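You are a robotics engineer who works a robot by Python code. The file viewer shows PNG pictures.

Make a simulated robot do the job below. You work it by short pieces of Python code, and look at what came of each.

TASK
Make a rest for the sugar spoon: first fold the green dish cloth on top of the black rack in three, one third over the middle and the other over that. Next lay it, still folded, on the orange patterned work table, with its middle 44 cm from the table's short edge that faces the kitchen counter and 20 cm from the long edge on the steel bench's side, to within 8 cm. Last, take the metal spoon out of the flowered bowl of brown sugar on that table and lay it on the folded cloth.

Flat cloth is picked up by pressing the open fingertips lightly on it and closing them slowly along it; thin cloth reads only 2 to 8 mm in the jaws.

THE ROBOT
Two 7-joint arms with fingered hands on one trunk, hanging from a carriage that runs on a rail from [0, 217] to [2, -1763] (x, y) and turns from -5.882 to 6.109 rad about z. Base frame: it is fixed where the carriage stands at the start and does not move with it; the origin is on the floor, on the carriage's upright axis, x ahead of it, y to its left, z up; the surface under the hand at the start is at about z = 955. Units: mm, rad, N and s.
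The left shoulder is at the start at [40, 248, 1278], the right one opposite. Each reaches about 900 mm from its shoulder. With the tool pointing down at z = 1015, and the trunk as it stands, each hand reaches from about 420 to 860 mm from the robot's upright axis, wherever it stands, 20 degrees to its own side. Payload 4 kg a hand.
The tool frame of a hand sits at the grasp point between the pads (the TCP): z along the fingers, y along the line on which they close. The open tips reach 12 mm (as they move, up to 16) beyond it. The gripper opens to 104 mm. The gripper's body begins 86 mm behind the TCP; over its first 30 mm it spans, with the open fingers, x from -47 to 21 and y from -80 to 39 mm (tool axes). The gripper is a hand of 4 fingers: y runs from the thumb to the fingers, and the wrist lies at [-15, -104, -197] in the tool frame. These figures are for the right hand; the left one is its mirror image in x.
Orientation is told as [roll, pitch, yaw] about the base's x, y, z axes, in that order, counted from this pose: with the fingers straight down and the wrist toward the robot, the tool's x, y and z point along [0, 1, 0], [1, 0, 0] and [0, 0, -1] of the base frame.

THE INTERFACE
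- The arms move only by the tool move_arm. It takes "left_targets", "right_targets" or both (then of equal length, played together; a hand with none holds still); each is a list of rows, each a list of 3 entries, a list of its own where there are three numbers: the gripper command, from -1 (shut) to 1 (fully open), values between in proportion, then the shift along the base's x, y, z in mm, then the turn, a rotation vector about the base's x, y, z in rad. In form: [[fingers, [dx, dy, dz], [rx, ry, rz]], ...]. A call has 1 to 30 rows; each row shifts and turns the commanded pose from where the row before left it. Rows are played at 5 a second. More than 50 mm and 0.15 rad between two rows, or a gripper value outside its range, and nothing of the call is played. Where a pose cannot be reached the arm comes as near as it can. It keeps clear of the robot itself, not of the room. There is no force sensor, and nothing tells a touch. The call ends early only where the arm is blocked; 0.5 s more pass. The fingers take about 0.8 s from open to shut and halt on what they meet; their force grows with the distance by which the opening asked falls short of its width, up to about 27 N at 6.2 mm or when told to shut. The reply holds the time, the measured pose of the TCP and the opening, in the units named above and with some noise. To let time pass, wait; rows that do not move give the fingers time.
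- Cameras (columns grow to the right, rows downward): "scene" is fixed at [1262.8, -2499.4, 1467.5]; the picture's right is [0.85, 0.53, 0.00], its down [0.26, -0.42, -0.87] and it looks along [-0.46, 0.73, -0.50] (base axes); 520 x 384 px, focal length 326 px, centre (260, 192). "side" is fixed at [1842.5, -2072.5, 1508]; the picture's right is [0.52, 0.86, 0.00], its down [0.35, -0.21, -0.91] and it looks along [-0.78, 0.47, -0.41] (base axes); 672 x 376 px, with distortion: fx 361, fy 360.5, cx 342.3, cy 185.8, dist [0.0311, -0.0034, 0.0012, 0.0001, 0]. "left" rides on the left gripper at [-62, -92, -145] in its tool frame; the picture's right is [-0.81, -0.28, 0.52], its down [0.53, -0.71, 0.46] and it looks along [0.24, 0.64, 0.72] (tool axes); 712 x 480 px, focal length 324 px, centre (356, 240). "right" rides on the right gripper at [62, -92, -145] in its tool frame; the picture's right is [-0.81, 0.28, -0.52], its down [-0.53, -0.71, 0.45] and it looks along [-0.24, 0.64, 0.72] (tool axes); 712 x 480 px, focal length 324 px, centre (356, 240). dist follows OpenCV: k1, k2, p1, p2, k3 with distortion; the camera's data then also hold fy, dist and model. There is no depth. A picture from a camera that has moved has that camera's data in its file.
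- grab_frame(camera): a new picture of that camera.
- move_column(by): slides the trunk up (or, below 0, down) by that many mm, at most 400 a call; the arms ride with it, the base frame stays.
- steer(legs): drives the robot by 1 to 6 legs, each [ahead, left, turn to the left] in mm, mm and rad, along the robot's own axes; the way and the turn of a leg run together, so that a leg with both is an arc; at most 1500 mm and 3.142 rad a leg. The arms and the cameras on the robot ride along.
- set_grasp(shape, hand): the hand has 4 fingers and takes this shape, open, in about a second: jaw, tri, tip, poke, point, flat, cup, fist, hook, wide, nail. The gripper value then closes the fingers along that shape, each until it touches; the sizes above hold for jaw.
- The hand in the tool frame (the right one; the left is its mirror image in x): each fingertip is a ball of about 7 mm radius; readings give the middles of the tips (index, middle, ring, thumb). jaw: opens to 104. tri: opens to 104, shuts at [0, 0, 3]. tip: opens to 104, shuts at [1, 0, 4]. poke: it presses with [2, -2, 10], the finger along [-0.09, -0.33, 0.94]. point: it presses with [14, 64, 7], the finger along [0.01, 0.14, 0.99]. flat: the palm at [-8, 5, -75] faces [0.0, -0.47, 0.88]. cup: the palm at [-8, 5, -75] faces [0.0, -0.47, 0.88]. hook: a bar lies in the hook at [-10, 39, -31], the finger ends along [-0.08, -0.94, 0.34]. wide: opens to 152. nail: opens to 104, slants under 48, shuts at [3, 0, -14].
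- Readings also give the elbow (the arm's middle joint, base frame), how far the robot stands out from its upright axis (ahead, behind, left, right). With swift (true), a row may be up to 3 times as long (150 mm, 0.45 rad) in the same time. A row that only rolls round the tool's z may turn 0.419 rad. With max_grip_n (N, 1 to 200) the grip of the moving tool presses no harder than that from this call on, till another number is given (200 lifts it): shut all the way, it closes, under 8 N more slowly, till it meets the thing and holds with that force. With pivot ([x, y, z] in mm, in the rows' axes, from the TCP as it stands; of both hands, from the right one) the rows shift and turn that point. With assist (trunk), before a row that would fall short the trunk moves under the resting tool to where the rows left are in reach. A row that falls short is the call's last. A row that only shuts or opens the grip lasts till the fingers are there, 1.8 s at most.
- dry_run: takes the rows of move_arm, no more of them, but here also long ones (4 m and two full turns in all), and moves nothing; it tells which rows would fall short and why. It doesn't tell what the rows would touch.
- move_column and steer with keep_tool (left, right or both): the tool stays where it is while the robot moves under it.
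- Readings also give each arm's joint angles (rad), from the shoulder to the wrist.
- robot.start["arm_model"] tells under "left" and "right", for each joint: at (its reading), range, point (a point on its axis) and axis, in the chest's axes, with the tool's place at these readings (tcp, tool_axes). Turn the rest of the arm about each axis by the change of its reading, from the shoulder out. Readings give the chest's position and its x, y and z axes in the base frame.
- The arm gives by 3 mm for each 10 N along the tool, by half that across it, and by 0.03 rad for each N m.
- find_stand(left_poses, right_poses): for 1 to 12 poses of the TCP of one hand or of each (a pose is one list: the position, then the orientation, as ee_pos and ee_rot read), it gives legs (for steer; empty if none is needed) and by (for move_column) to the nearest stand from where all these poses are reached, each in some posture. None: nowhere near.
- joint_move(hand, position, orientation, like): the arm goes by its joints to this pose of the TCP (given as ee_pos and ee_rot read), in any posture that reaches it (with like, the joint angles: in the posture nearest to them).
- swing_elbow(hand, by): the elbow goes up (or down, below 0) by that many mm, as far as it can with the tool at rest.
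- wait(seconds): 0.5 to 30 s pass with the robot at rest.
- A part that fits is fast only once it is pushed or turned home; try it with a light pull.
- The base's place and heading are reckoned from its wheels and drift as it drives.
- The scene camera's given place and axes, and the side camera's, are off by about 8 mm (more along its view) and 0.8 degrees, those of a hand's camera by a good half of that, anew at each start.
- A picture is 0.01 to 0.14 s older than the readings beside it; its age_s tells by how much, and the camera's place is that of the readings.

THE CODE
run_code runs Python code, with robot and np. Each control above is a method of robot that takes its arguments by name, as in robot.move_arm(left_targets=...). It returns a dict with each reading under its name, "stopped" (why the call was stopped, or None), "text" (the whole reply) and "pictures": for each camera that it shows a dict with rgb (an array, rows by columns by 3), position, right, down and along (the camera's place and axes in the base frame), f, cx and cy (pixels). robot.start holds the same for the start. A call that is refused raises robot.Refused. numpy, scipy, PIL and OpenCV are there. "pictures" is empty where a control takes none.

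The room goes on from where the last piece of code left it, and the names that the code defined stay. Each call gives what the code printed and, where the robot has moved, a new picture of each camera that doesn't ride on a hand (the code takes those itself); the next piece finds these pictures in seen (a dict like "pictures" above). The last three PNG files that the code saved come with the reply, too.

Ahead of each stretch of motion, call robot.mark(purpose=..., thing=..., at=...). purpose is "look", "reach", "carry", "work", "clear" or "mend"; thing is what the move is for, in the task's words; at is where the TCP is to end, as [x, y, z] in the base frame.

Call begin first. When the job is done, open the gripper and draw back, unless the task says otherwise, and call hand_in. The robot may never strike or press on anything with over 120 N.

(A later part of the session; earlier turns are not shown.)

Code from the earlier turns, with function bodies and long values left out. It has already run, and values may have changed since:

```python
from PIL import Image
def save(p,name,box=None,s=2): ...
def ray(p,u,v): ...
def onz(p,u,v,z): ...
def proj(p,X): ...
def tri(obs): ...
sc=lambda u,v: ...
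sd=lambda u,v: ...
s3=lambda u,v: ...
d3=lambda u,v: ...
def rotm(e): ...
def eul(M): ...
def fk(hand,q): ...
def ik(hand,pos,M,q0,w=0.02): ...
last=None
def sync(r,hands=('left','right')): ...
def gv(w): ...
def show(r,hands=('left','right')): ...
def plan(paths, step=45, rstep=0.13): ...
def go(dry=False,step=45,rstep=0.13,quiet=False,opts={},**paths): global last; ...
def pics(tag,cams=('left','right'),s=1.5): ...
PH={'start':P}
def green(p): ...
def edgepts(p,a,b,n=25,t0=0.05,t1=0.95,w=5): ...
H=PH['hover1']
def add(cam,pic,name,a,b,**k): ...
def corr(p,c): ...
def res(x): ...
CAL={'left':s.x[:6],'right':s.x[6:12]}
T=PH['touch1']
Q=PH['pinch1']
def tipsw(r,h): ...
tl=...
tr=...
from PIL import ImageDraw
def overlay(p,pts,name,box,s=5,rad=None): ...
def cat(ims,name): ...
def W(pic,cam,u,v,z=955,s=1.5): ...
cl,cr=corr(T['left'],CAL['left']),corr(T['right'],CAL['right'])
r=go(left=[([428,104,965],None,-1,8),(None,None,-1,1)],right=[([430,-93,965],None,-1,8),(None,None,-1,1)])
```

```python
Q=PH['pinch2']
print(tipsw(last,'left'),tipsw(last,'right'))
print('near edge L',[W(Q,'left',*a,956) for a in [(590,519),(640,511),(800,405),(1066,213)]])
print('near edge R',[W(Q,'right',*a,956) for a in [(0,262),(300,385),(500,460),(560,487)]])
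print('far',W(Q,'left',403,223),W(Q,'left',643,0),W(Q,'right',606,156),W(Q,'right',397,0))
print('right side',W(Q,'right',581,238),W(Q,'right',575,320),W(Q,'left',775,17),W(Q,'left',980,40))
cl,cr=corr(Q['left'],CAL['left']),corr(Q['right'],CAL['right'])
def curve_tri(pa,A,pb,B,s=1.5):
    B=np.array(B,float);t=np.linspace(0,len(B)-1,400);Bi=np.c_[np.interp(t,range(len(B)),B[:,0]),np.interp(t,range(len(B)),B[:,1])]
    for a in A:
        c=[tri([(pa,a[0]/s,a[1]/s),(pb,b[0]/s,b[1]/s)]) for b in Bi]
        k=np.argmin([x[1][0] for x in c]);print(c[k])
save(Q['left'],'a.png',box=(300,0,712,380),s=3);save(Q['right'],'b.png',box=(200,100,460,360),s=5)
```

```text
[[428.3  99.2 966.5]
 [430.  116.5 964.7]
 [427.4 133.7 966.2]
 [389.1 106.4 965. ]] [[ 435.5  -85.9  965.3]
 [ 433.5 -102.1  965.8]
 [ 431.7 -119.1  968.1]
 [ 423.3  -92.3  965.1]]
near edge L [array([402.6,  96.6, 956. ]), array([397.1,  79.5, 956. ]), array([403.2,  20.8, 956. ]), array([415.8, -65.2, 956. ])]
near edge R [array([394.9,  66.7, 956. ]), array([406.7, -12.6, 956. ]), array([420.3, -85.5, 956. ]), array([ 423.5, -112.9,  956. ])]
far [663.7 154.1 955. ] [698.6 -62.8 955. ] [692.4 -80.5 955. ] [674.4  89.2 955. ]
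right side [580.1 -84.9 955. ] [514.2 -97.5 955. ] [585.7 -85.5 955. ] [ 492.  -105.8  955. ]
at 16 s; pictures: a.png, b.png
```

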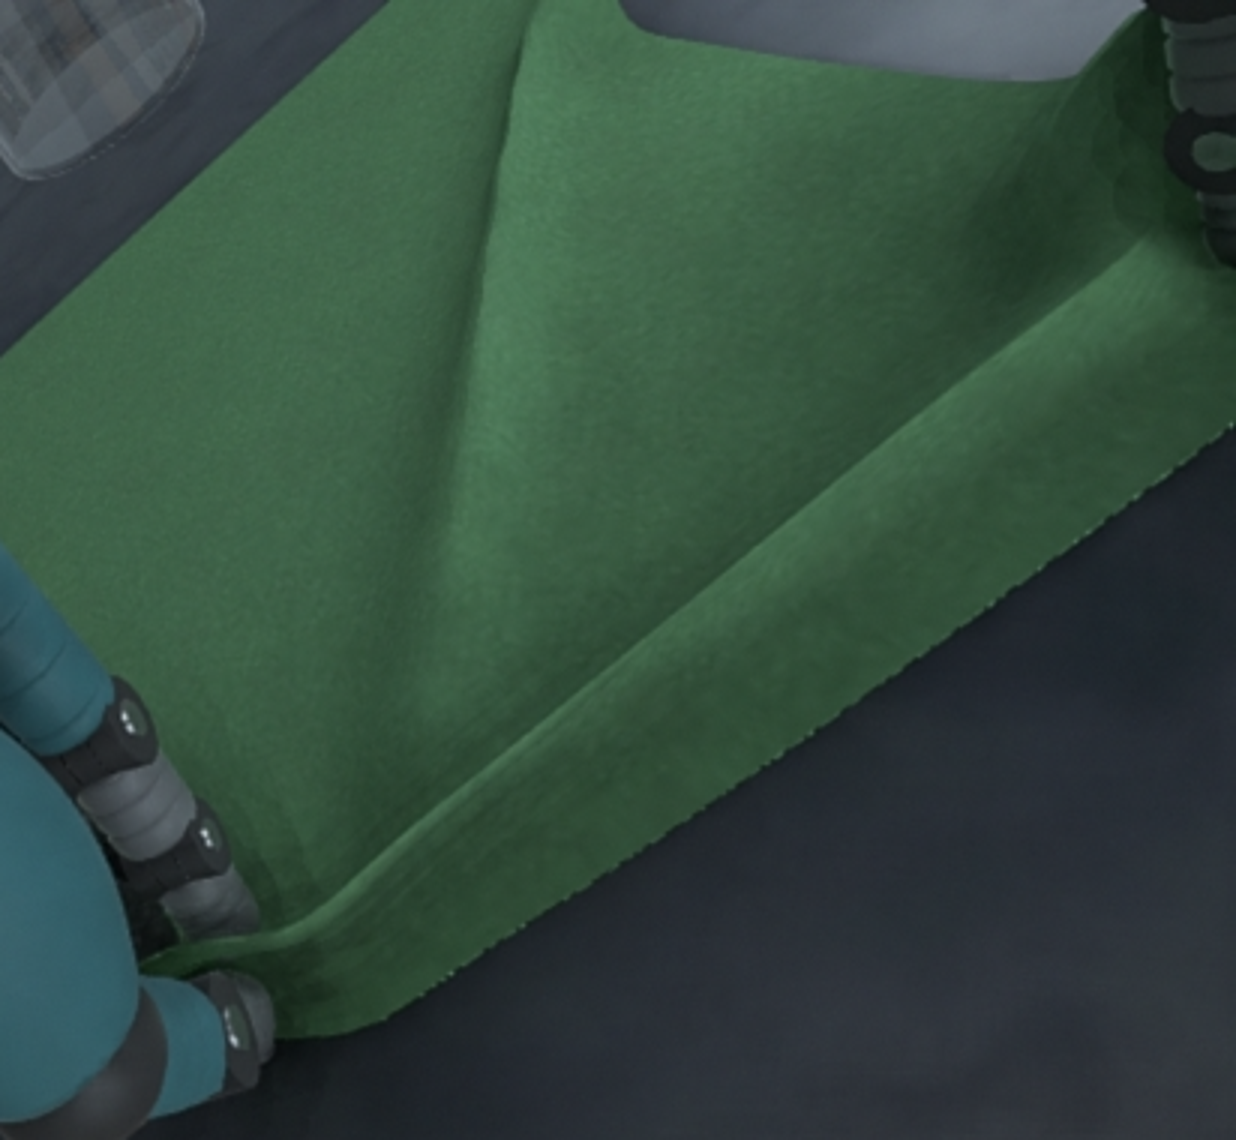

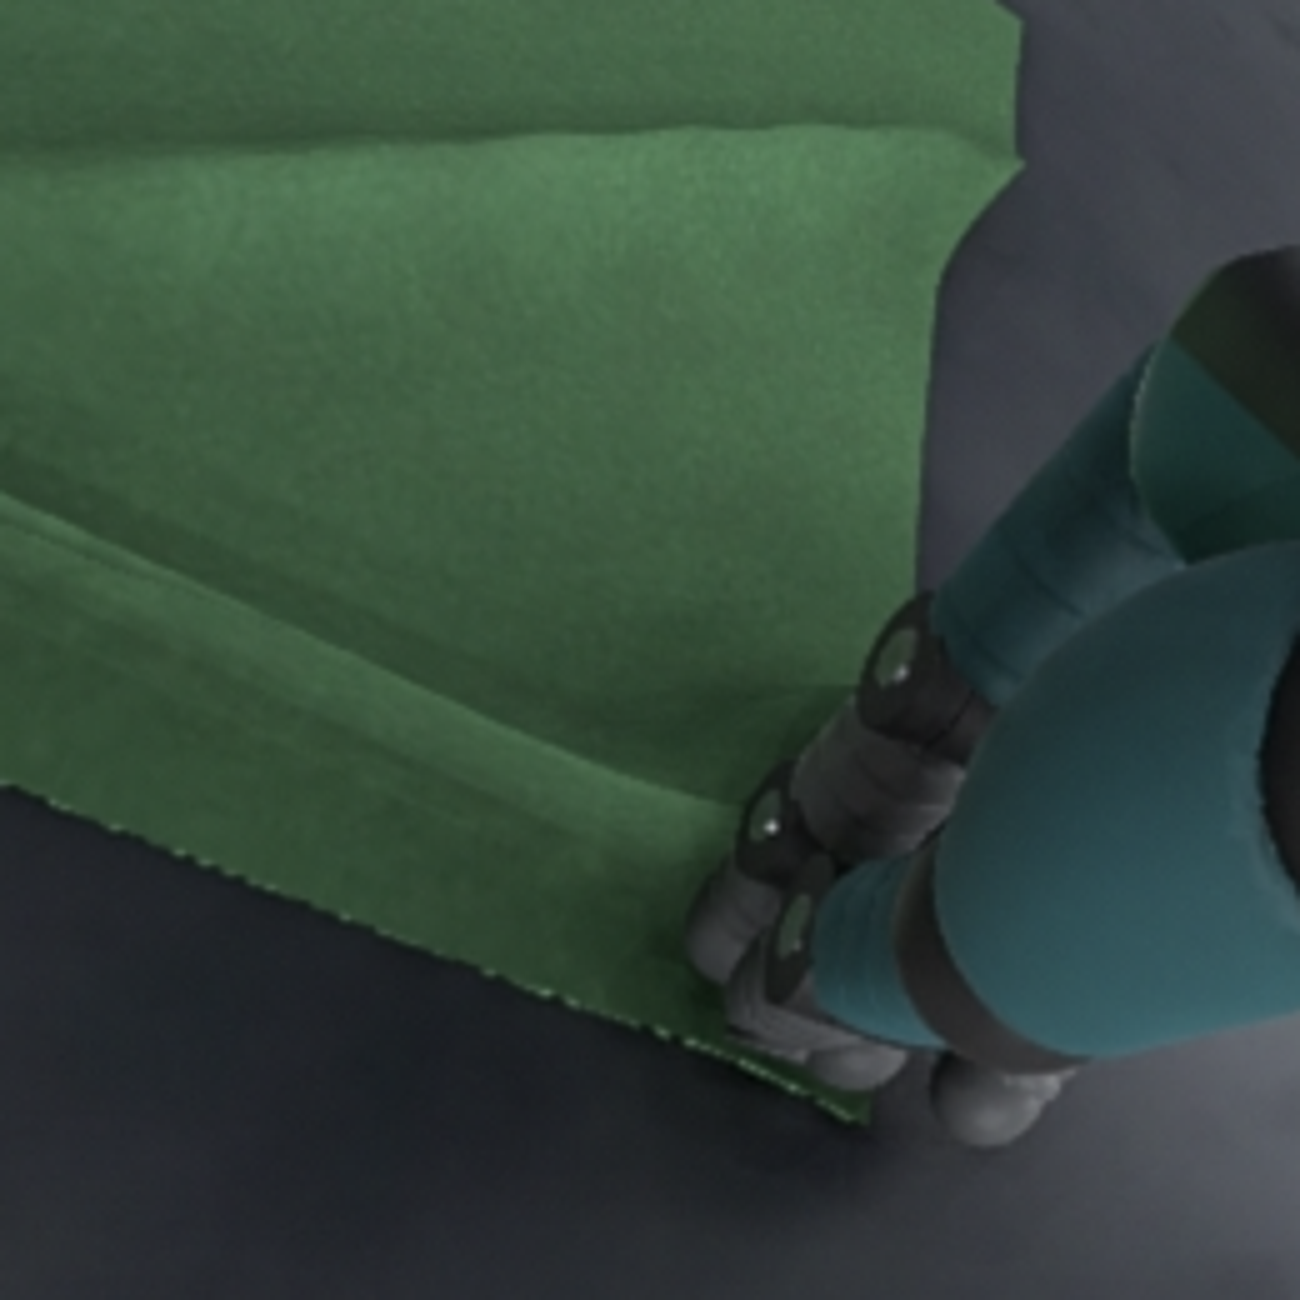

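```python
robot.mark(purpose='mend',thing='green dish cloth, near right corner',at=[404,-93,965])
r=go(right=[([403,-93,965.5],None,gv(52),7),([403,-93,965],[0,-0.01,0],None,1)])
print(tipsw(r,'left'),tipsw(r,'right'),r['left_gripper_width'])
p=pics('touch3')
```

```text
t 17.9 stopped None base [-1.9, 0.1, -0.0] chest [-0.9, -0.3, 1428.1]
right [402.6, -93.8, 966.8] [0.004, -0.014, 0.0] w 53.7 cmd [403. -93. 965.] elbow [142.6, -424.3, 1175.4] 
   tips [[5.9, 32.6, 3.7], [-11.3, 32.4, 4.6], [-28.3, 33.3, 0.9], [0.7, -35.9, 3.3]] q [0.33, 0.66, -1.11, 2.087, -0.033, -1.361, 1.22]
[[423.8  98.2 965. ]
 [422.  114.1 965.5]
 [425.8 132.3 966.2]
 [412.4 103.8 965.2]] [[ 435.2  -87.9  963.6]
 [ 435.1 -105.1  962.6]
 [ 435.9 -122.1  966.3]
 [ 366.7  -93.1  963. ]] 0.1
at 18 s; pictures: scene, side, left.png, right.png
```

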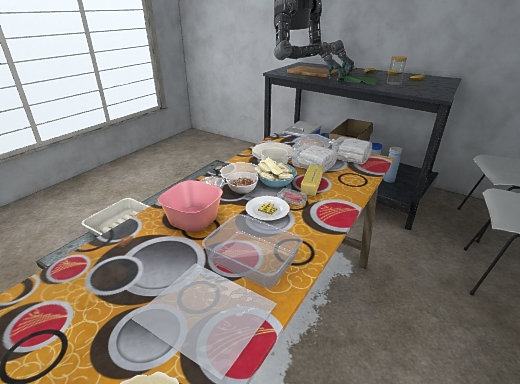

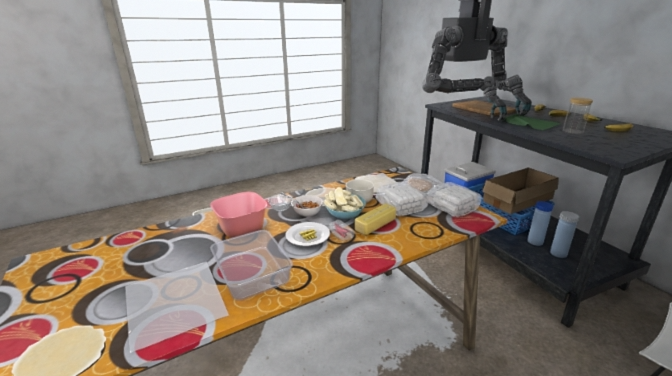

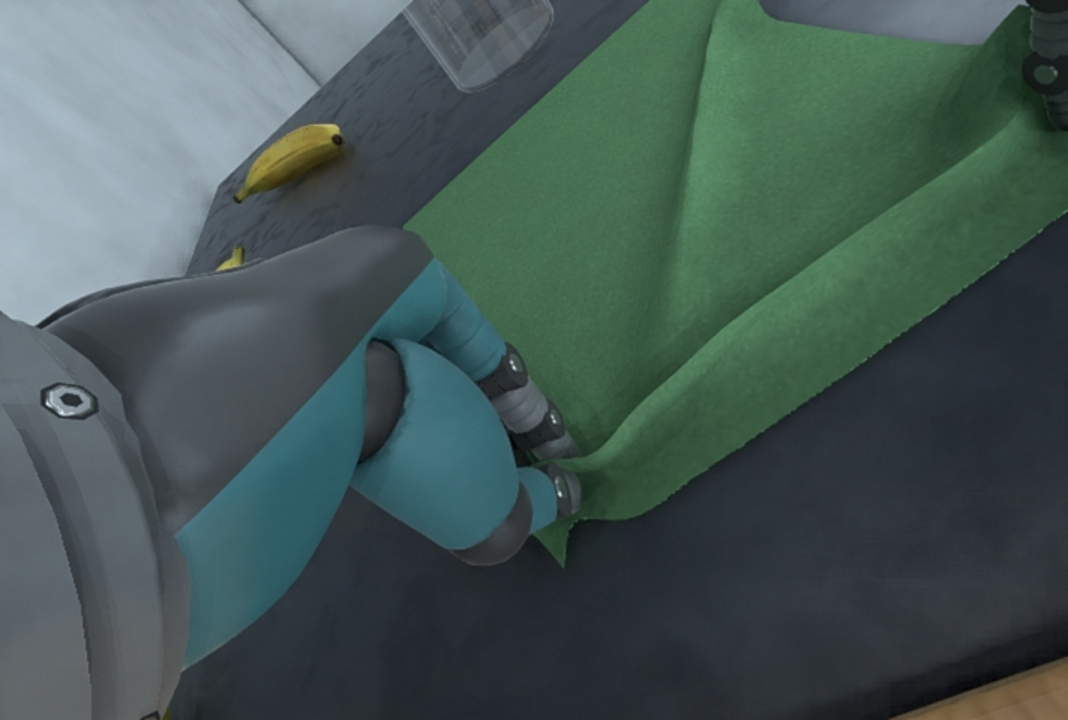

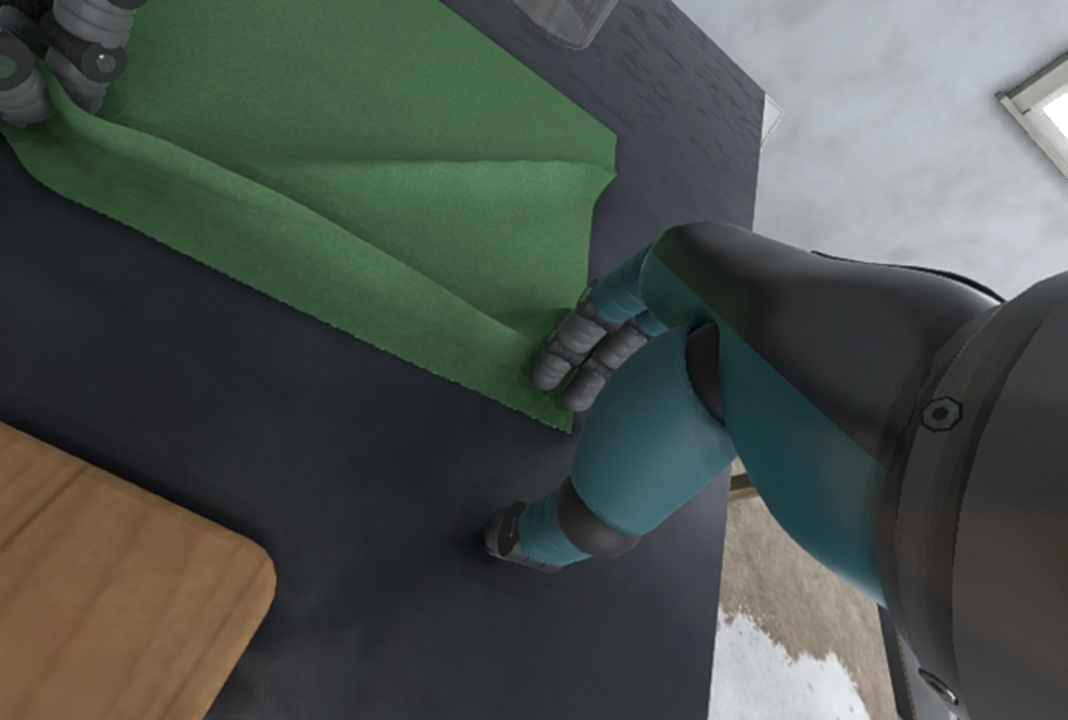

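```python
T3=PH['touch3']
o,d=ray(corr(T3['left'],CAL['left']),1020/1.5,5/1.5);print('hump',o+d*(-107-o[1])/d[1])
print('corner',W(T3,'right',571,433,956),W(T3,'left',565,568,956))
robot.mark(purpose='mend',thing='green dish cloth, near right corner',at=[455,-88,966])
path=[([405,-92,993],None,None,2),([454,-88,993],None,gv(42),2)]
go(right=path,dry=True)
r=go(right=path)
print(tipsw(r,'right'))
p=pics('hover3')
```

```text
hump [ 480.4 -107.   969.6]
corner [ 422.8 -113.4  956. ] [390.8 111.3 956. ]
4 rows: every row is in reach
right fingertips at the last pose, as now bent (base frame): [[488.0, -82.0, 992.0], [488.0, -99.0, 992.0], [489.0, -116.0, 995.0], [419.0, -88.0, 992.0]]
t 19.2 stopped None base [-1.9, 0.1, -0.0] chest [0.4, 0.3, 1427.4]
right [454.3, -89.9, 995.6] [0.004, -0.014, 0.0] w 42.5 cmd [454. -88. 993.] elbow [173.1, -411.5, 1178.0] 
   tips [[6.4, 27.5, 4.6], [-11.1, 27.6, 4.2], [-27.8, 28.5, 1.2], [0.4, -28.0, 3.0]] q [0.442, 0.607, -1.059, 2.016, 0.087, -1.381, 1.14]
[[ 481.9  -83.5  991.4]
 [ 482.  -101.   991.7]
 [ 482.8 -117.7  994.7]
 [ 426.3  -89.5  992.2]]
at 19 s; pictures: scene, side, left.png, right.png
```

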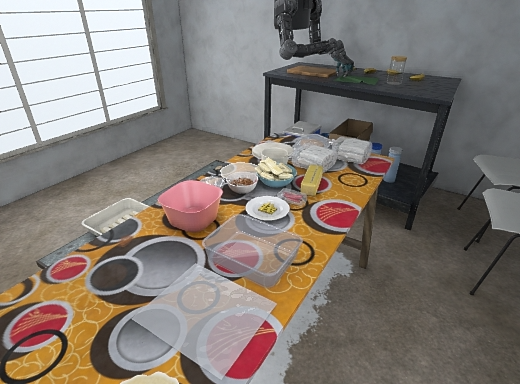

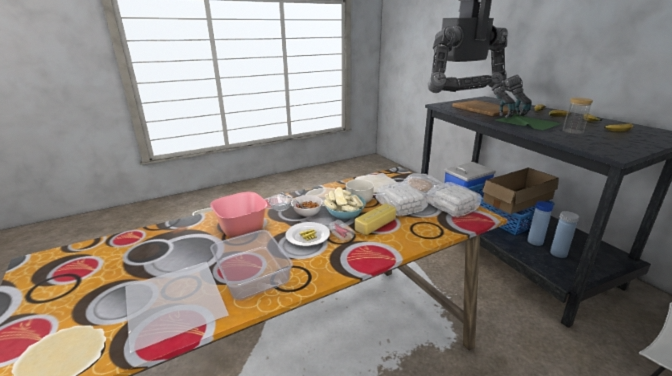

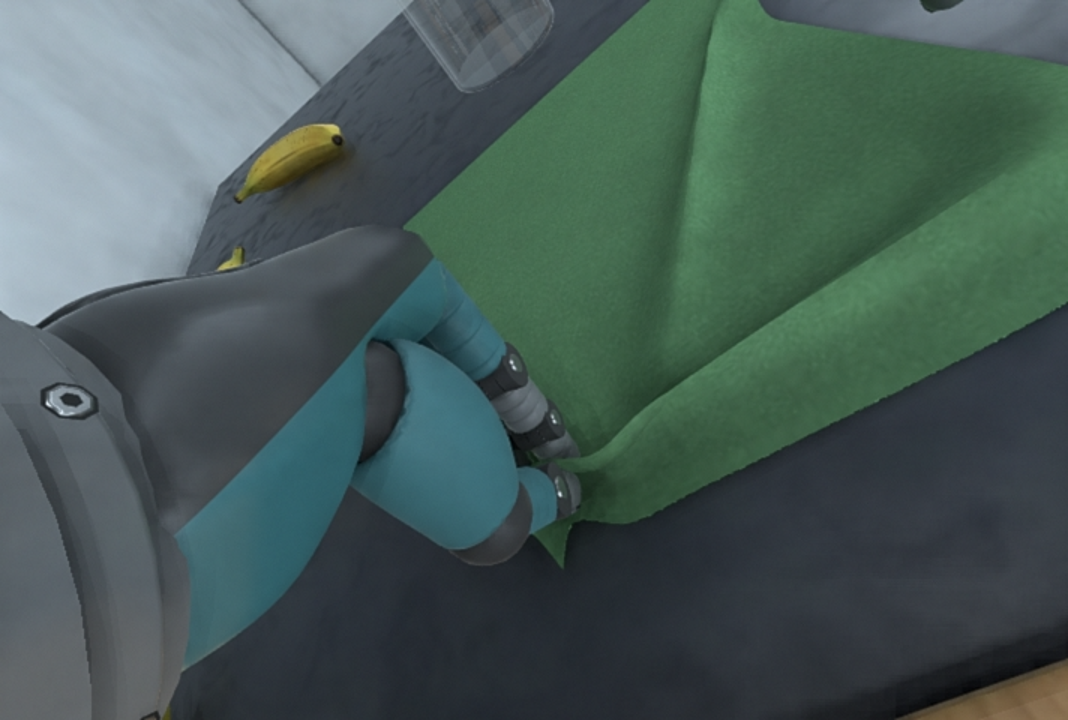

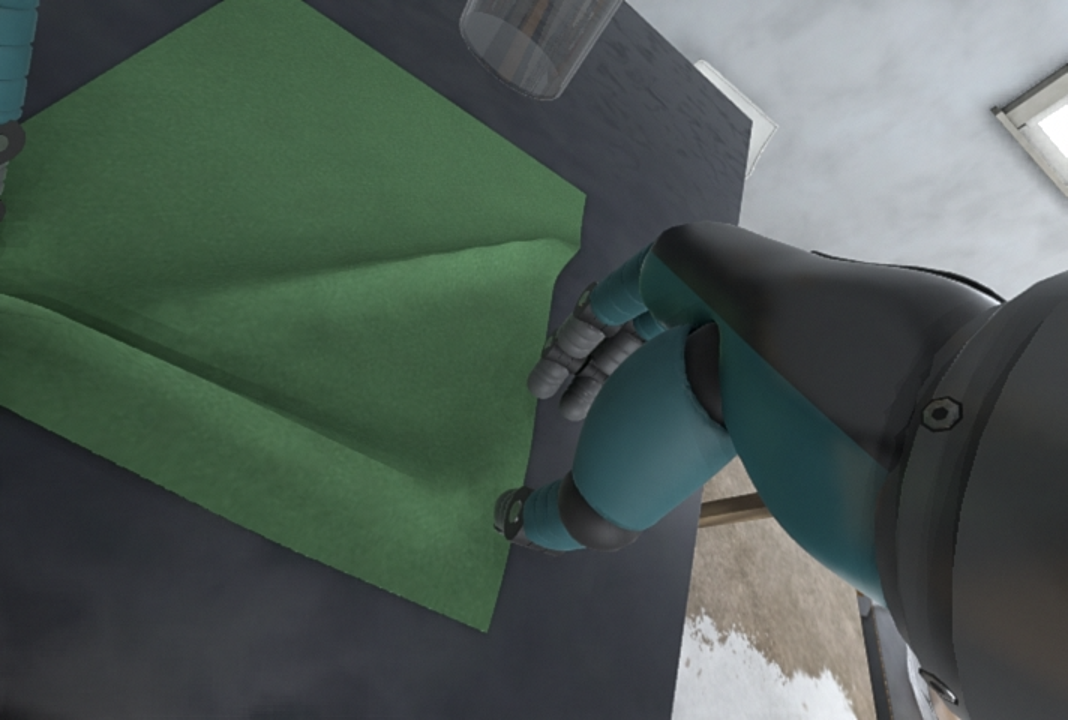

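```python
T4=PH['hover3']
c=W(T4,'right',487,632,956);print('corner',c,W(T4,'right',350,572,956),W(T4,'right',535,410,956))
xt=W(T4,'right',425,605,956)[0]+9
print('thumb x',xt)
robot.mark(purpose='reach',thing='green dish cloth, near right corner',at=[xt+34,-91,965])
r=go(right=[([xt+34,-91,974],None,gv(52),2),([xt+34,-91,964.5],None,None,2)])
print(tipsw(r,'right'))
p=pics('touch4',('right',))
```

```text
corner [ 397.9 -112.4  956. ] [396.1 -57.1 956. ] [ 497.  -101.1  956. ]
thumb x 405.9785467611144
t 20.7 stopped None base [-1.9, 0.1, -0.0] chest [0.6, 0.3, 1427.5]
right [440.9, -91.8, 966.7] [0.004, -0.014, 0.0] w 51.1 cmd [440.  -91.  964.5] elbow [161.0, -412.2, 1174.1] 
   tips [[6.6, 32.1, 4.5], [-10.9, 33.1, 3.3], [-27.9, 33.7, 0.7], [-0.9, -34.1, 3.5]] q [0.391, 0.616, -1.08, 1.991, 0.03, -1.326, 1.171]
[[ 473.1  -85.2  962.7]
 [ 474.  -102.7  963.8]
 [ 474.6 -119.7  966.4]
 [ 406.9  -92.7  962.7]]
at 21 s; pictures: scene, side, right.png
```

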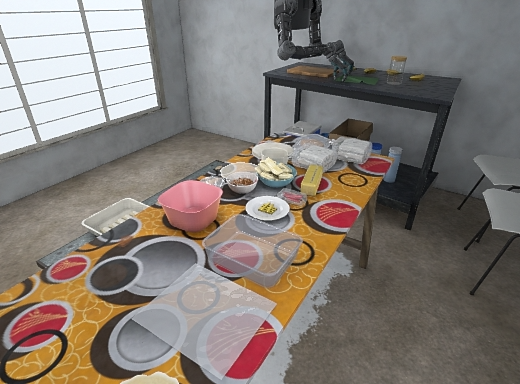

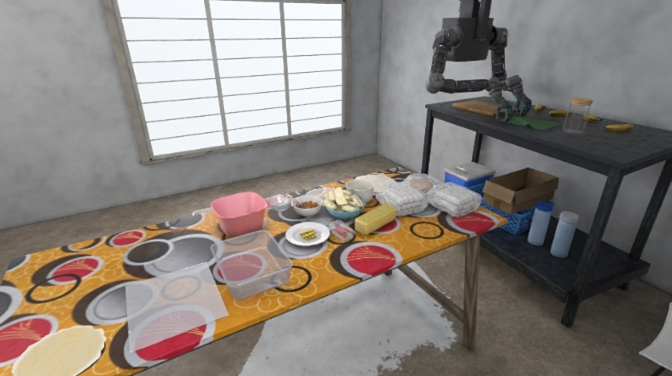

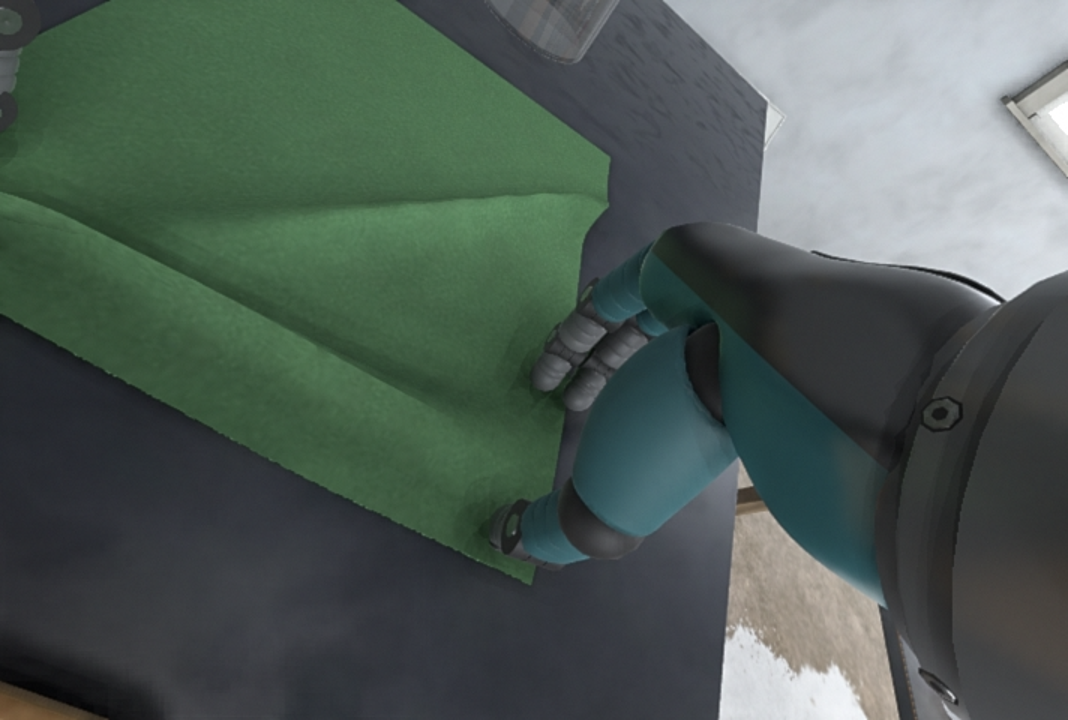

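```python
robot.mark(purpose='reach',thing='green dish cloth, near right corner',at=[414,-91,965])
r=go(right=[([414,-91,964.5],None,-1,8),(None,None,-1,2)])
print(tipsw(r,'left'),tipsw(r,'right'))
p=pics('pinch4')
```

```text
t 23.2 stopped None base [-1.9, 0.1, -0.0] chest [0.6, 0.4, 1427.4]
right [416.5, -90.9, 966.7] [0.006, -0.016, -0.002] w 4.7 cmd [414.  -91.  964.5] elbow [145.3, -417.3, 1171.9] 
   tips [[13.7, 8.5, 3.1], [-11.4, 10.6, 3.7], [-28.3, 5.3, 0.4], [0.9, 4.5, -1.9]] q [0.344, 0.639, -1.094, 2.056, -0.017, -1.351, 1.201]
[[424.   98.1 965. ]
 [422.2 114.  965.5]
 [426.  132.2 966.2]
 [412.6 103.7 965.2]] [[ 425.1  -77.2  963.8]
 [ 427.1 -102.3  963.1]
 [ 421.8 -119.2  966.2]
 [ 421.   -90.   968.7]]
at 23 s; pictures: scene, side, left.png, right.png
```

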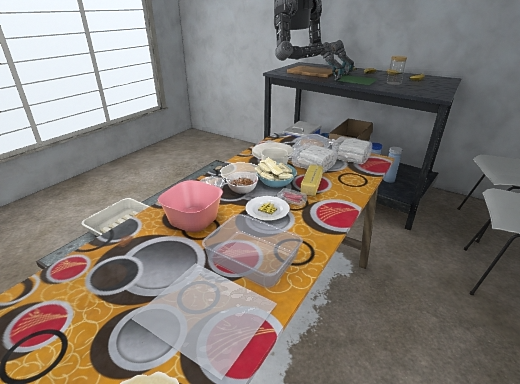

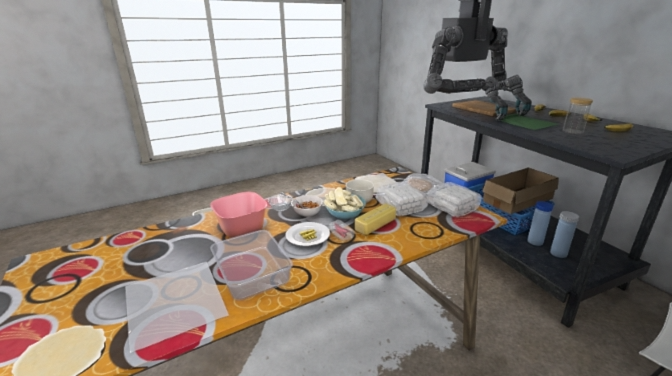

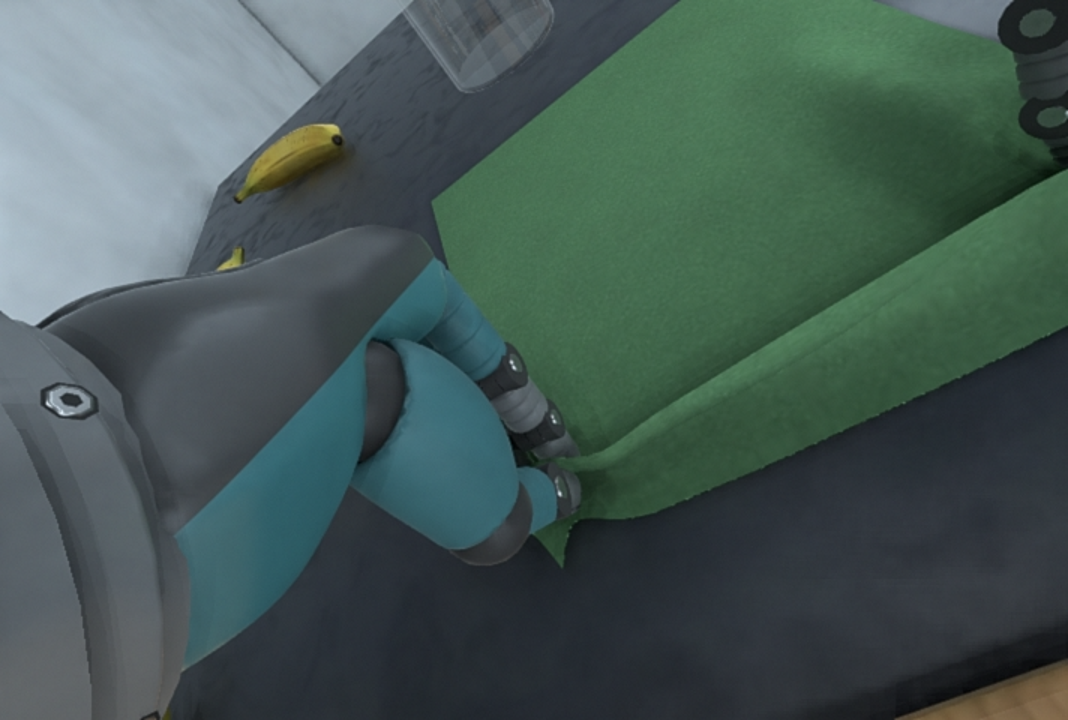

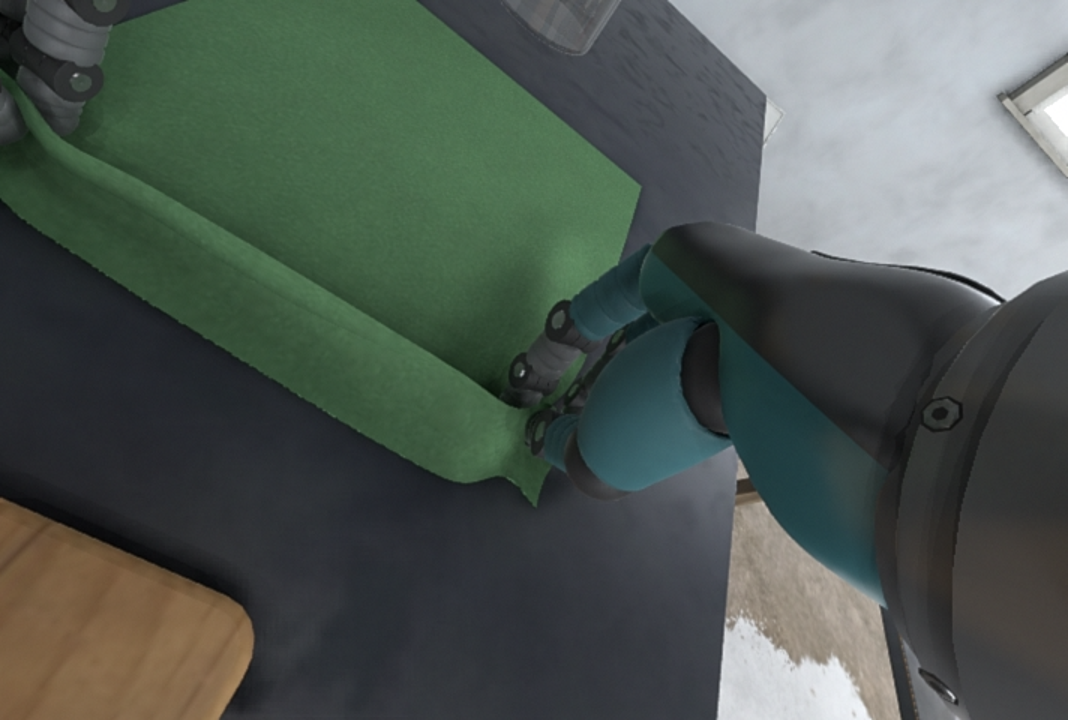

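```python
T5=PH['pinch4']
print('far',W(T5,'left',432,202,956),W(T5,'left',681,0,956),W(T5,'right',641,185,956),W(T5,'right',417,0,956))
print('sides',W(T5,'left',447,265,956),W(T5,'right',190,0,956),W(T5,'right',112,25,956),W(T5,'right',623,255,956),W(T5,'left',880,2,956),W(T5,'left',995,35,956))
robot.mark(purpose='work',thing='green dish cloth, first fold',at=[480,100,1012])
pl=[([438,103,990],[0,0.1,0],None,2),([462,102,1010],[0,0.25,0],None,2),([485,102,1014],[0,0.4,0],None,2)]
pr=[([428,-92,990],[0,0.1,0],None,2),([453,-93,1010],[0,0.25,0],None,2),([477,-93,1014],[0,0.4,0],None,2)]
go(left=pl+[([520,102,985],[0,0.75,0],None)],right=pr+[([512,-93,985],[0,0.75,0],None)],dry=True)
r=go(left=pl,right=pr)
p=pics('arc1')
```

```text
far [660.4 127.6 956. ] [664.7 -73.1 956. ] [ 662. -110.  956.] [663.   80.9 956. ]
sides [582.9 127.8 956. ] [521.4 123.7 956. ] [480.4 122.9 956. ] [ 570.8 -110.8  956. ] [ 544.8 -108.1  956. ] [ 489.1 -108.5  956. ]
9 rows: every row is in reach
left fingertips at the last pose, as now bent (base frame): [[515.0, 97.0, 984.0], [514.0, 113.0, 987.0], [517.0, 131.0, 984.0], [508.0, 102.0, 992.0]]
right fingertips at the last pose, as now bent (base frame): [[517.0, -79.0, 979.0], [519.0, -104.0, 977.0], [517.0, -121.0, 984.0], [518.0, -92.0, 986.0]]
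t 25.0 stopped None base [-1.9, 0.1, -0.0] chest [0.6, 1.1, 1429.4]
left [484.6, 99.6, 1013.1] [-0.003, 0.401, 0.002] w 0.1 cmd [ 485.  102. 1014.] elbow [179.8, 301.4, 1139.5] 
   tips [[-6.4, -1.5, 3.8], [11.0, -5.1, 0.3], [28.3, -1.0, 0.6], [-0.6, -13.5, 1.3]] q [0.372, 0.215, -0.552, 1.731, 0.255, -1.724, 0.581]
right [477.4, -89.3, 1017.2] [0.004, 0.403, -0.001] w 1.1 cmd [ 477.  -93. 1014.] elbow [230.3, -372.7, 1195.0] 
   tips [[6.9, 9.1, 4.6], [-13.8, 11.4, 5.7], [-28.4, 2.6, 0.2], [-3.4, 5.8, -2.6]] q [0.623, 0.466, -0.925, 1.752, 0.581, -1.609, 0.902]
at 27 s; pictures: scene, side, left.png, right.png
```

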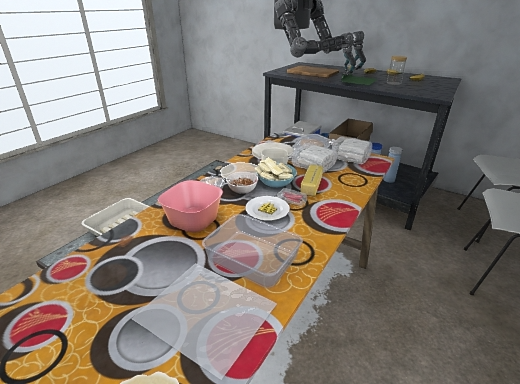

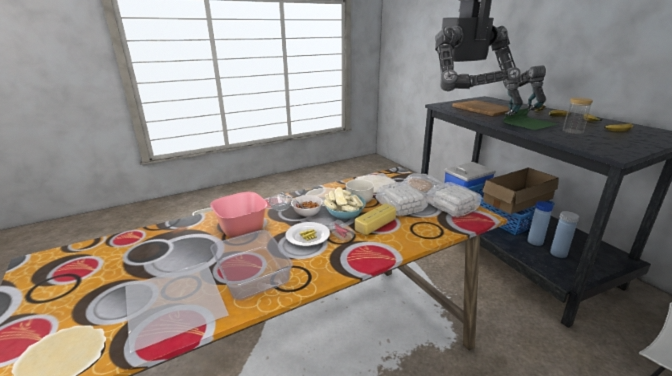

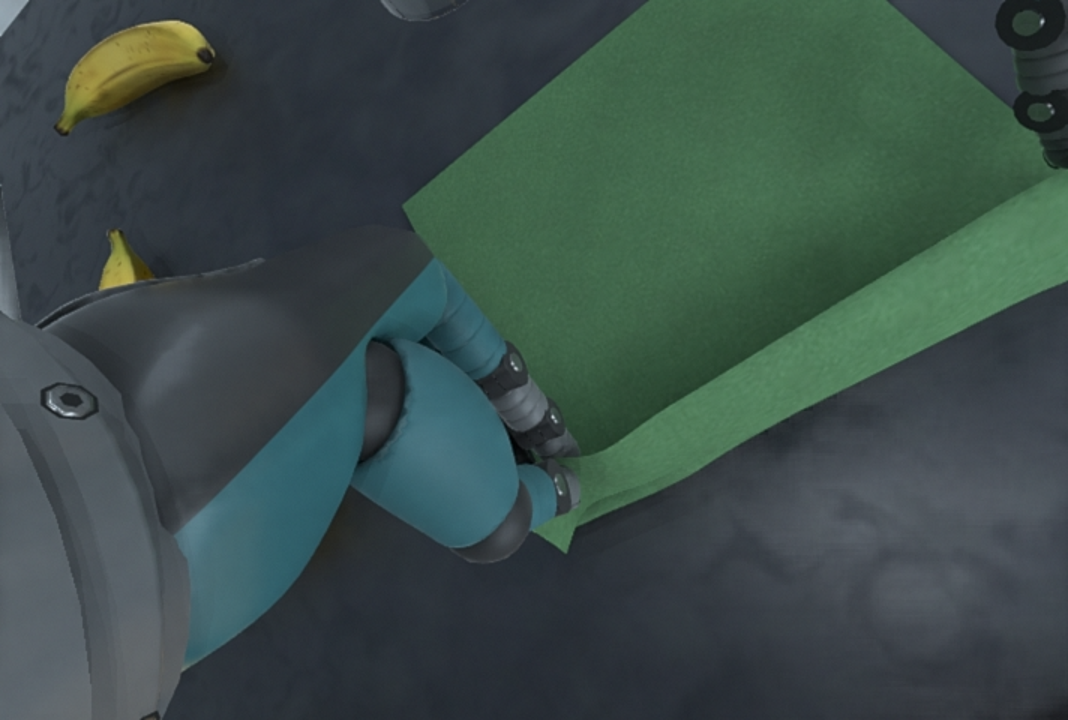

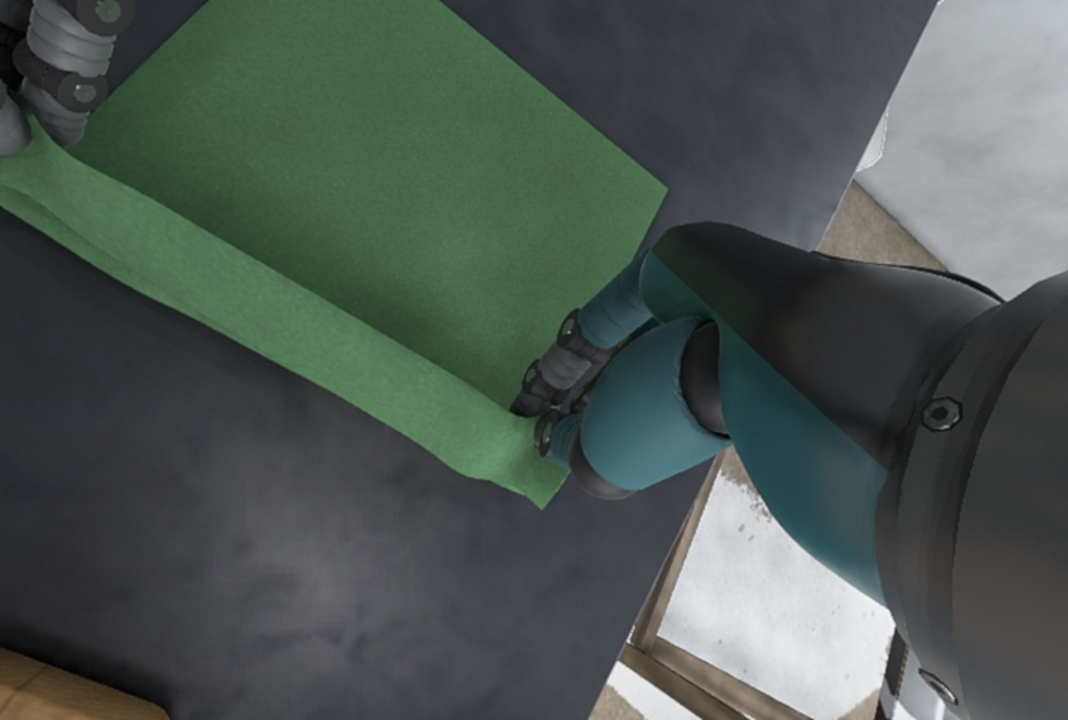

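```python
A1=PH['arc1']
print('far',W(A1,'left',402,206,956),W(A1,'left',648,0,956),W(A1,'right',668,189,956),W(A1,'right',440,0,956))
for z in (960,965,970,980): print('loop',z,W(A1,'left',585,525,z),W(A1,'left',640,499,z),W(A1,'right',5,208,z),W(A1,'right',100,272,z))
print('edge mid',tri([(corr(A1['left'],CAL['left']),850/1.5,388/1.5),(corr(A1['right'],CAL['right']),255/1.5,350/1.5)]))
import time
class Sim2D:
    def __init__(s,X,lg=11.,mu=0.35,muc=0.4,damp=8.,th=1.5):
        s.X=X.copy();s.V=np.zeros_like(X);s.n=len(X);s.h=320/(s.n-1);s.g=9810.;s.B=s.g*lg**3;s.mu=mu;s.muc=muc;s.damp=damp;s.th=th
        n=s.n;D=np.zeros((n-2,n));i=np.arange(n-2);D[i,i]=1;D[i,i+1]=-2;D[i,i+2]=1
        s.KB=np.kron(D.T@D*s.B/s.h**4,np.eye(2));s.fn={}
    def step(s,dt,pins={},discs=[]):
        n=s.n;X0=s.X;Y=X0+dt*s.V/(1+s.damp*dt)+np.array([0,-s.g*dt*dt]);X=X0+dt*s.V*0.5
        ks=4e6;kc=5e5;fn={}
        for it in range(4):
            Hh=s.KB+np.eye(2*n)/dt**2;G=s.KB@X.ravel()+(X-Y).ravel()/dt**2
            e=np.diff(X,axis=0);l=np.linalg.norm(e,axis=1);t=e/l[:,None]
            J=np.zeros((n-1,2*n));i=np.arange(n-1)
            for k in (0,1): J[i,2*i+k]=-t[:,k];J[i,2*i+2+k]=t[:,k]
            G+=ks*J.T@(l-s.h);Hh=Hh+ks*J.T@J
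            cs=[]
            for i in np.where(X[:,1]<s.th/2)[0]: cs.append((('g',i),[i],[1.],np.array([0,1.]),s.th/2-X[i,1],s.mu,np.zeros(2)))
            for k,(c,rad,dv) in enumerate(discs):
                d=X-c;dn=np.linalg.norm(d,axis=1)
                for i in np.where(dn<rad+s.th/2)[0]: cs.append((('d',k,i),[i],[1.],d[i]/dn[i],rad+s.th/2-dn[i],1.0,dv))
            d=X[:,None]-X[None,:-1];u=np.clip((d*t).sum(2)/l,0,1);dd=d-u[...,None]*e;dn=np.linalg.norm(dd,axis=2)
            I,Jj=np.indices(dn.shape);dn[(Jj>=I-3)&(Jj<=I+2)]=99
            jm=dn.argmin(1)
            for i in np.where(dn.min(1)<s.th)[0]:
                j=jm[i];cs.append((('s',i),[i,j,j+1],[1.,u[i,j]-1,-u[i,j]],dd[i,j]/max(dn[i,j],1e-6),s.th-dn[i,j],s.muc,np.zeros(2)))
            for key,idx,w,nn,pen,mu,dv in cs:
                ii=np.ravel([[2*i,2*i+1] for i in idx]);jn=np.ravel([wi*nn for wi in w]);tt=np.array([-nn[1],nn[0]]);jt=np.ravel([wi*tt for wi in w])
                G[ii]-=kc*pen*jn;Hh[np.ix_(ii,ii)]+=kc*np.outer(jn,jn);fn[key]=kc*pen
                sl=jt@(X-X0).ravel()[ii]-tt@dv;kf=mu*s.fn.get(key,0)/max(abs(sl),0.002)
                G[ii]+=kf*sl*jt;Hh[np.ix_(ii,ii)]+=kf*np.outer(jt,jt)
            for i,pp in pins.items():
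                G[2*i:2*i+2]+=1e7*(X[i]-pp);Hh[2*i,2*i]+=1e7;Hh[2*i+1,2*i+1]+=1e7
            X=X-np.linalg.solve(Hh,G).reshape(-1,2)
        s.fn=fn;s.V=(X-X0)/dt;s.X=X
def draw(shapes,name,x0=400,x1=700,sc=4,hh=90):
    im=Image.new('RGB',((x1-x0)*sc,hh*sc*len(shapes)),'white');d=ImageDraw.Draw(im)
    for k,(lab,Xs) in enumerate(shapes):
        yb=(k+1)*hh*sc-12;d.text((5,k*hh*sc+5),lab,fill='black')
        for x in range(x0,x1,20): d.text(((x-x0)*sc,yb),'|'+str(x),fill='gray')
        for X,col in zip(Xs,['blue','orange','green','red','purple','black']):
            d.line([((a-x0)*sc,yb-b*sc) for a,b in X],fill=col,width=2)
    im.save(name)
def run_fold(lg,xe,ze,pe,damp=8):
    n=81;h=4.;X=np.c_[343+np.arange(n)*h,np.full(n,.75)];S_=Sim2D(X,lg=lg,damp=damp);dt=0.002
    a,b=4,16;out=[]
    def pins(c,p,gap=0):
        up=np.array([np.sin(p),np.cos(p)]);fw=np.array([np.cos(p),-np.sin(p)])
        return {a:c-fw*(1.5+gap),a+1:c-fw*(1.7+gap)+up*h,b:c+fw*(1.5+gap),b-1:c+fw*(1.7+gap)+up*h}
    P0={i:X[i].copy() for i in (a,a+1,b,b-1)};P1=pins(np.array([408.,9]),0)
    S_.X[a+2:b-1,1]+=1
    for k in range(200):
        f=(k+1)/200;S_.step(dt,{i:P0[i]*(1-f)+P1[i]*f+np.array([0,(3 if i in(a+1,b-1) else 0)*np.sin(np.pi*f)]) for i in P0})
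    way=np.array([[408,9,0],[430,32,.1],[455,52,.25],[478,57,.4],[xe,ze,pe]])
    for w0,w1 in zip(way[:-1],way[1:]):
        for k in range(150):
            w=w0+(w1-w0)*(k+1)/150;S_.step(dt,pins(w[:2],w[2]))
        out.append(S_.X.copy())
    for k in range(400): S_.step(dt)
    return out[-2:]+[S_.X.copy()]
t0=time.time();sh=[]
for lg in (9,13):
    sh.append((f'lg {lg}',run_fold(lg,515,28,0.75)));print(time.time()-t0)
draw(sh,'a.png')
```

```text
far [661.7 128.3 956. ] [665.9 -42.1 956. ] [ 664.2 -114.1  956. ] [663.7  52.2 956. ]
loop 960 [455.1 115.4 960. ] [454.   87.5 960. ] [454.9 115.  960. ] [451.8  78.1 960. ]
loop 965 [455.2 113.8 965. ] [454.2  86.4 965. ] [454.6 111.8 965. ] [451.6  75.7 965. ]
loop 970 [455.3 112.1 970. ] [454.3  85.4 970. ] [454.3 108.6 970. ] [451.4  73.3 970. ]
loop 980 [455.6 108.7 980. ] [454.7  83.3 980. ] [453.8 102.2 980. ] [450.9  68.5 980. ]
edge mid (array([ 454.2,    5.1, 1013.3]), [1.9, 1.9])
26.433800220489502
48.810601234436035
at 27 s; pictures: a.png
```

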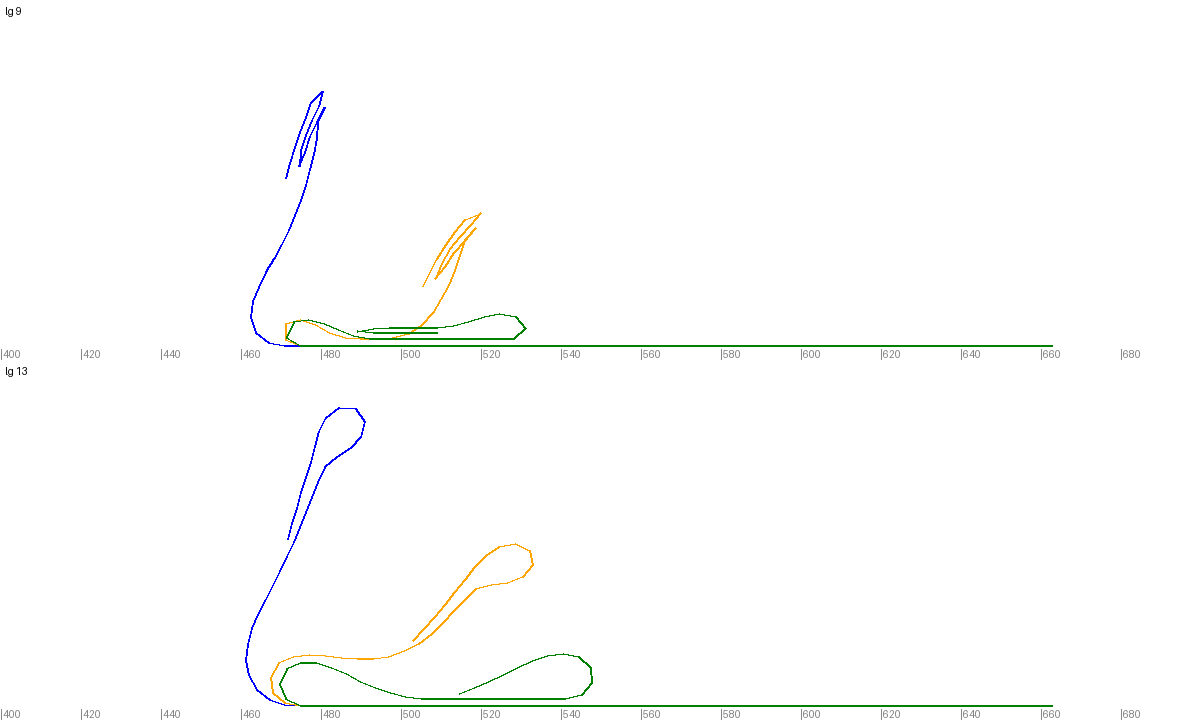

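```python
import os,copy
print(os.cpu_count())
try:
    from threadpoolctl import threadpool_limits;threadpool_limits(1)
except Exception as e: print(e)
def mk(lg,damp=8,n=56,h=4.,a=3,b=14):
    X=np.c_[343+np.arange(n)*h,np.full(n,.75)];S_=Sim2D(X,lg=lg,damp=damp);S_.h=h
    D=np.zeros((n-2,n));i=np.arange(n-2);D[i,i]=1;D[i,i+1]=-2;D[i,i+2]=1;S_.KB=np.kron(D.T@D*S_.B/h**4,np.eye(2))
    def pins(c,p):
        up=np.array([np.sin(p),np.cos(p)]);fw=np.array([np.cos(p),-np.sin(p)])
        return {a:c-fw*1.5,b:c+fw*1.5,b-1:c+fw*2.2+up*h,n-1:X[-1]}
    # start in the held state
    s_=np.arange(n)*h;c=np.array([343+b*h,7.]);up=np.array([0,1.])
    for i in range(n):
        if i<=a: S_.X[i]=c+[-1.5-(a-i)*h,0]
        elif i<b:
            m=(a+b)/2;S_.X[i]=c+[np.sign(i-m)*3,(m-a-abs(i-m))*h*0.95]
        elif i==b: S_.X[i]=c+[1.5,0]
    S_.pins=pins;S_.w=np.array([c[0],c[1],0.]);return S_
def carry(S_,w1,k=60,dt=0.004):
    w0=S_.w;w1=np.array(w1,float)
    for j in range(k):
        w=w0+(w1-w0)*(j+1)/k;S_.step(dt,S_.pins(w[:2],w[2]))
    S_.w=w1
def sweep(S_,c0,c1,k,lean=0.,dt=0.004):
    c0=np.array(c0,float);c1=np.array(c1,float);dv=(c1-c0)/k;up=np.array([np.sin(lean),np.cos(lean)])
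    for j in range(k):
        c=c0+dv*(j+1);S_.step(dt,{S_.n-1:S_.X[-1]},[(c+up*q,7,dv) for q in (0,5,10,15,20,25,30,35)])
BASE={}
t0=time.time()
for lg in (12,16):
    S_=mk(lg);carry(S_,S_.w,30);carry(S_,[430,32,.1]);carry(S_,[455,52,.25]);carry(S_,[480,58,.4]);BASE[lg]=S_;print(lg,S_.X[15:,0].min(),time.time()-t0)
sh=[]
for lg in (12,16):
  for w in ([485,22,0.4],):
    S_=copy.deepcopy(BASE[lg]);o=[S_.X.copy()];carry(S_,w);o.append(S_.X.copy())
    th=np.array(w[:2])+[-8.5,3.5]
    sweep(S_,th,th,80,0.2);o.append(S_.X.copy())
    sweep(S_,th,[th[0]+15,15],80,0.);o.append(S_.X.copy())
    sweep(S_,[th[0]+15,15],[th[0]+65,15],150,0.);o.append(S_.X.copy())
    sweep(S_,[th[0]+65,15],[th[0]+75,70],100,0.);o.append(S_.X.copy())
    sh.append((f'lg {lg} {w}',o));print(time.time()-t0)
draw(sh,'a.png',x0=380,x1=620,sc=5)
```

```text
2
No module named 'threadpoolctl'
12 457.7471837511953 2.5087852478027344
16 457.2716390752271 4.8092122077941895
12.3510262966156
19.82126259803772
at 27 s; pictures: a.png
```

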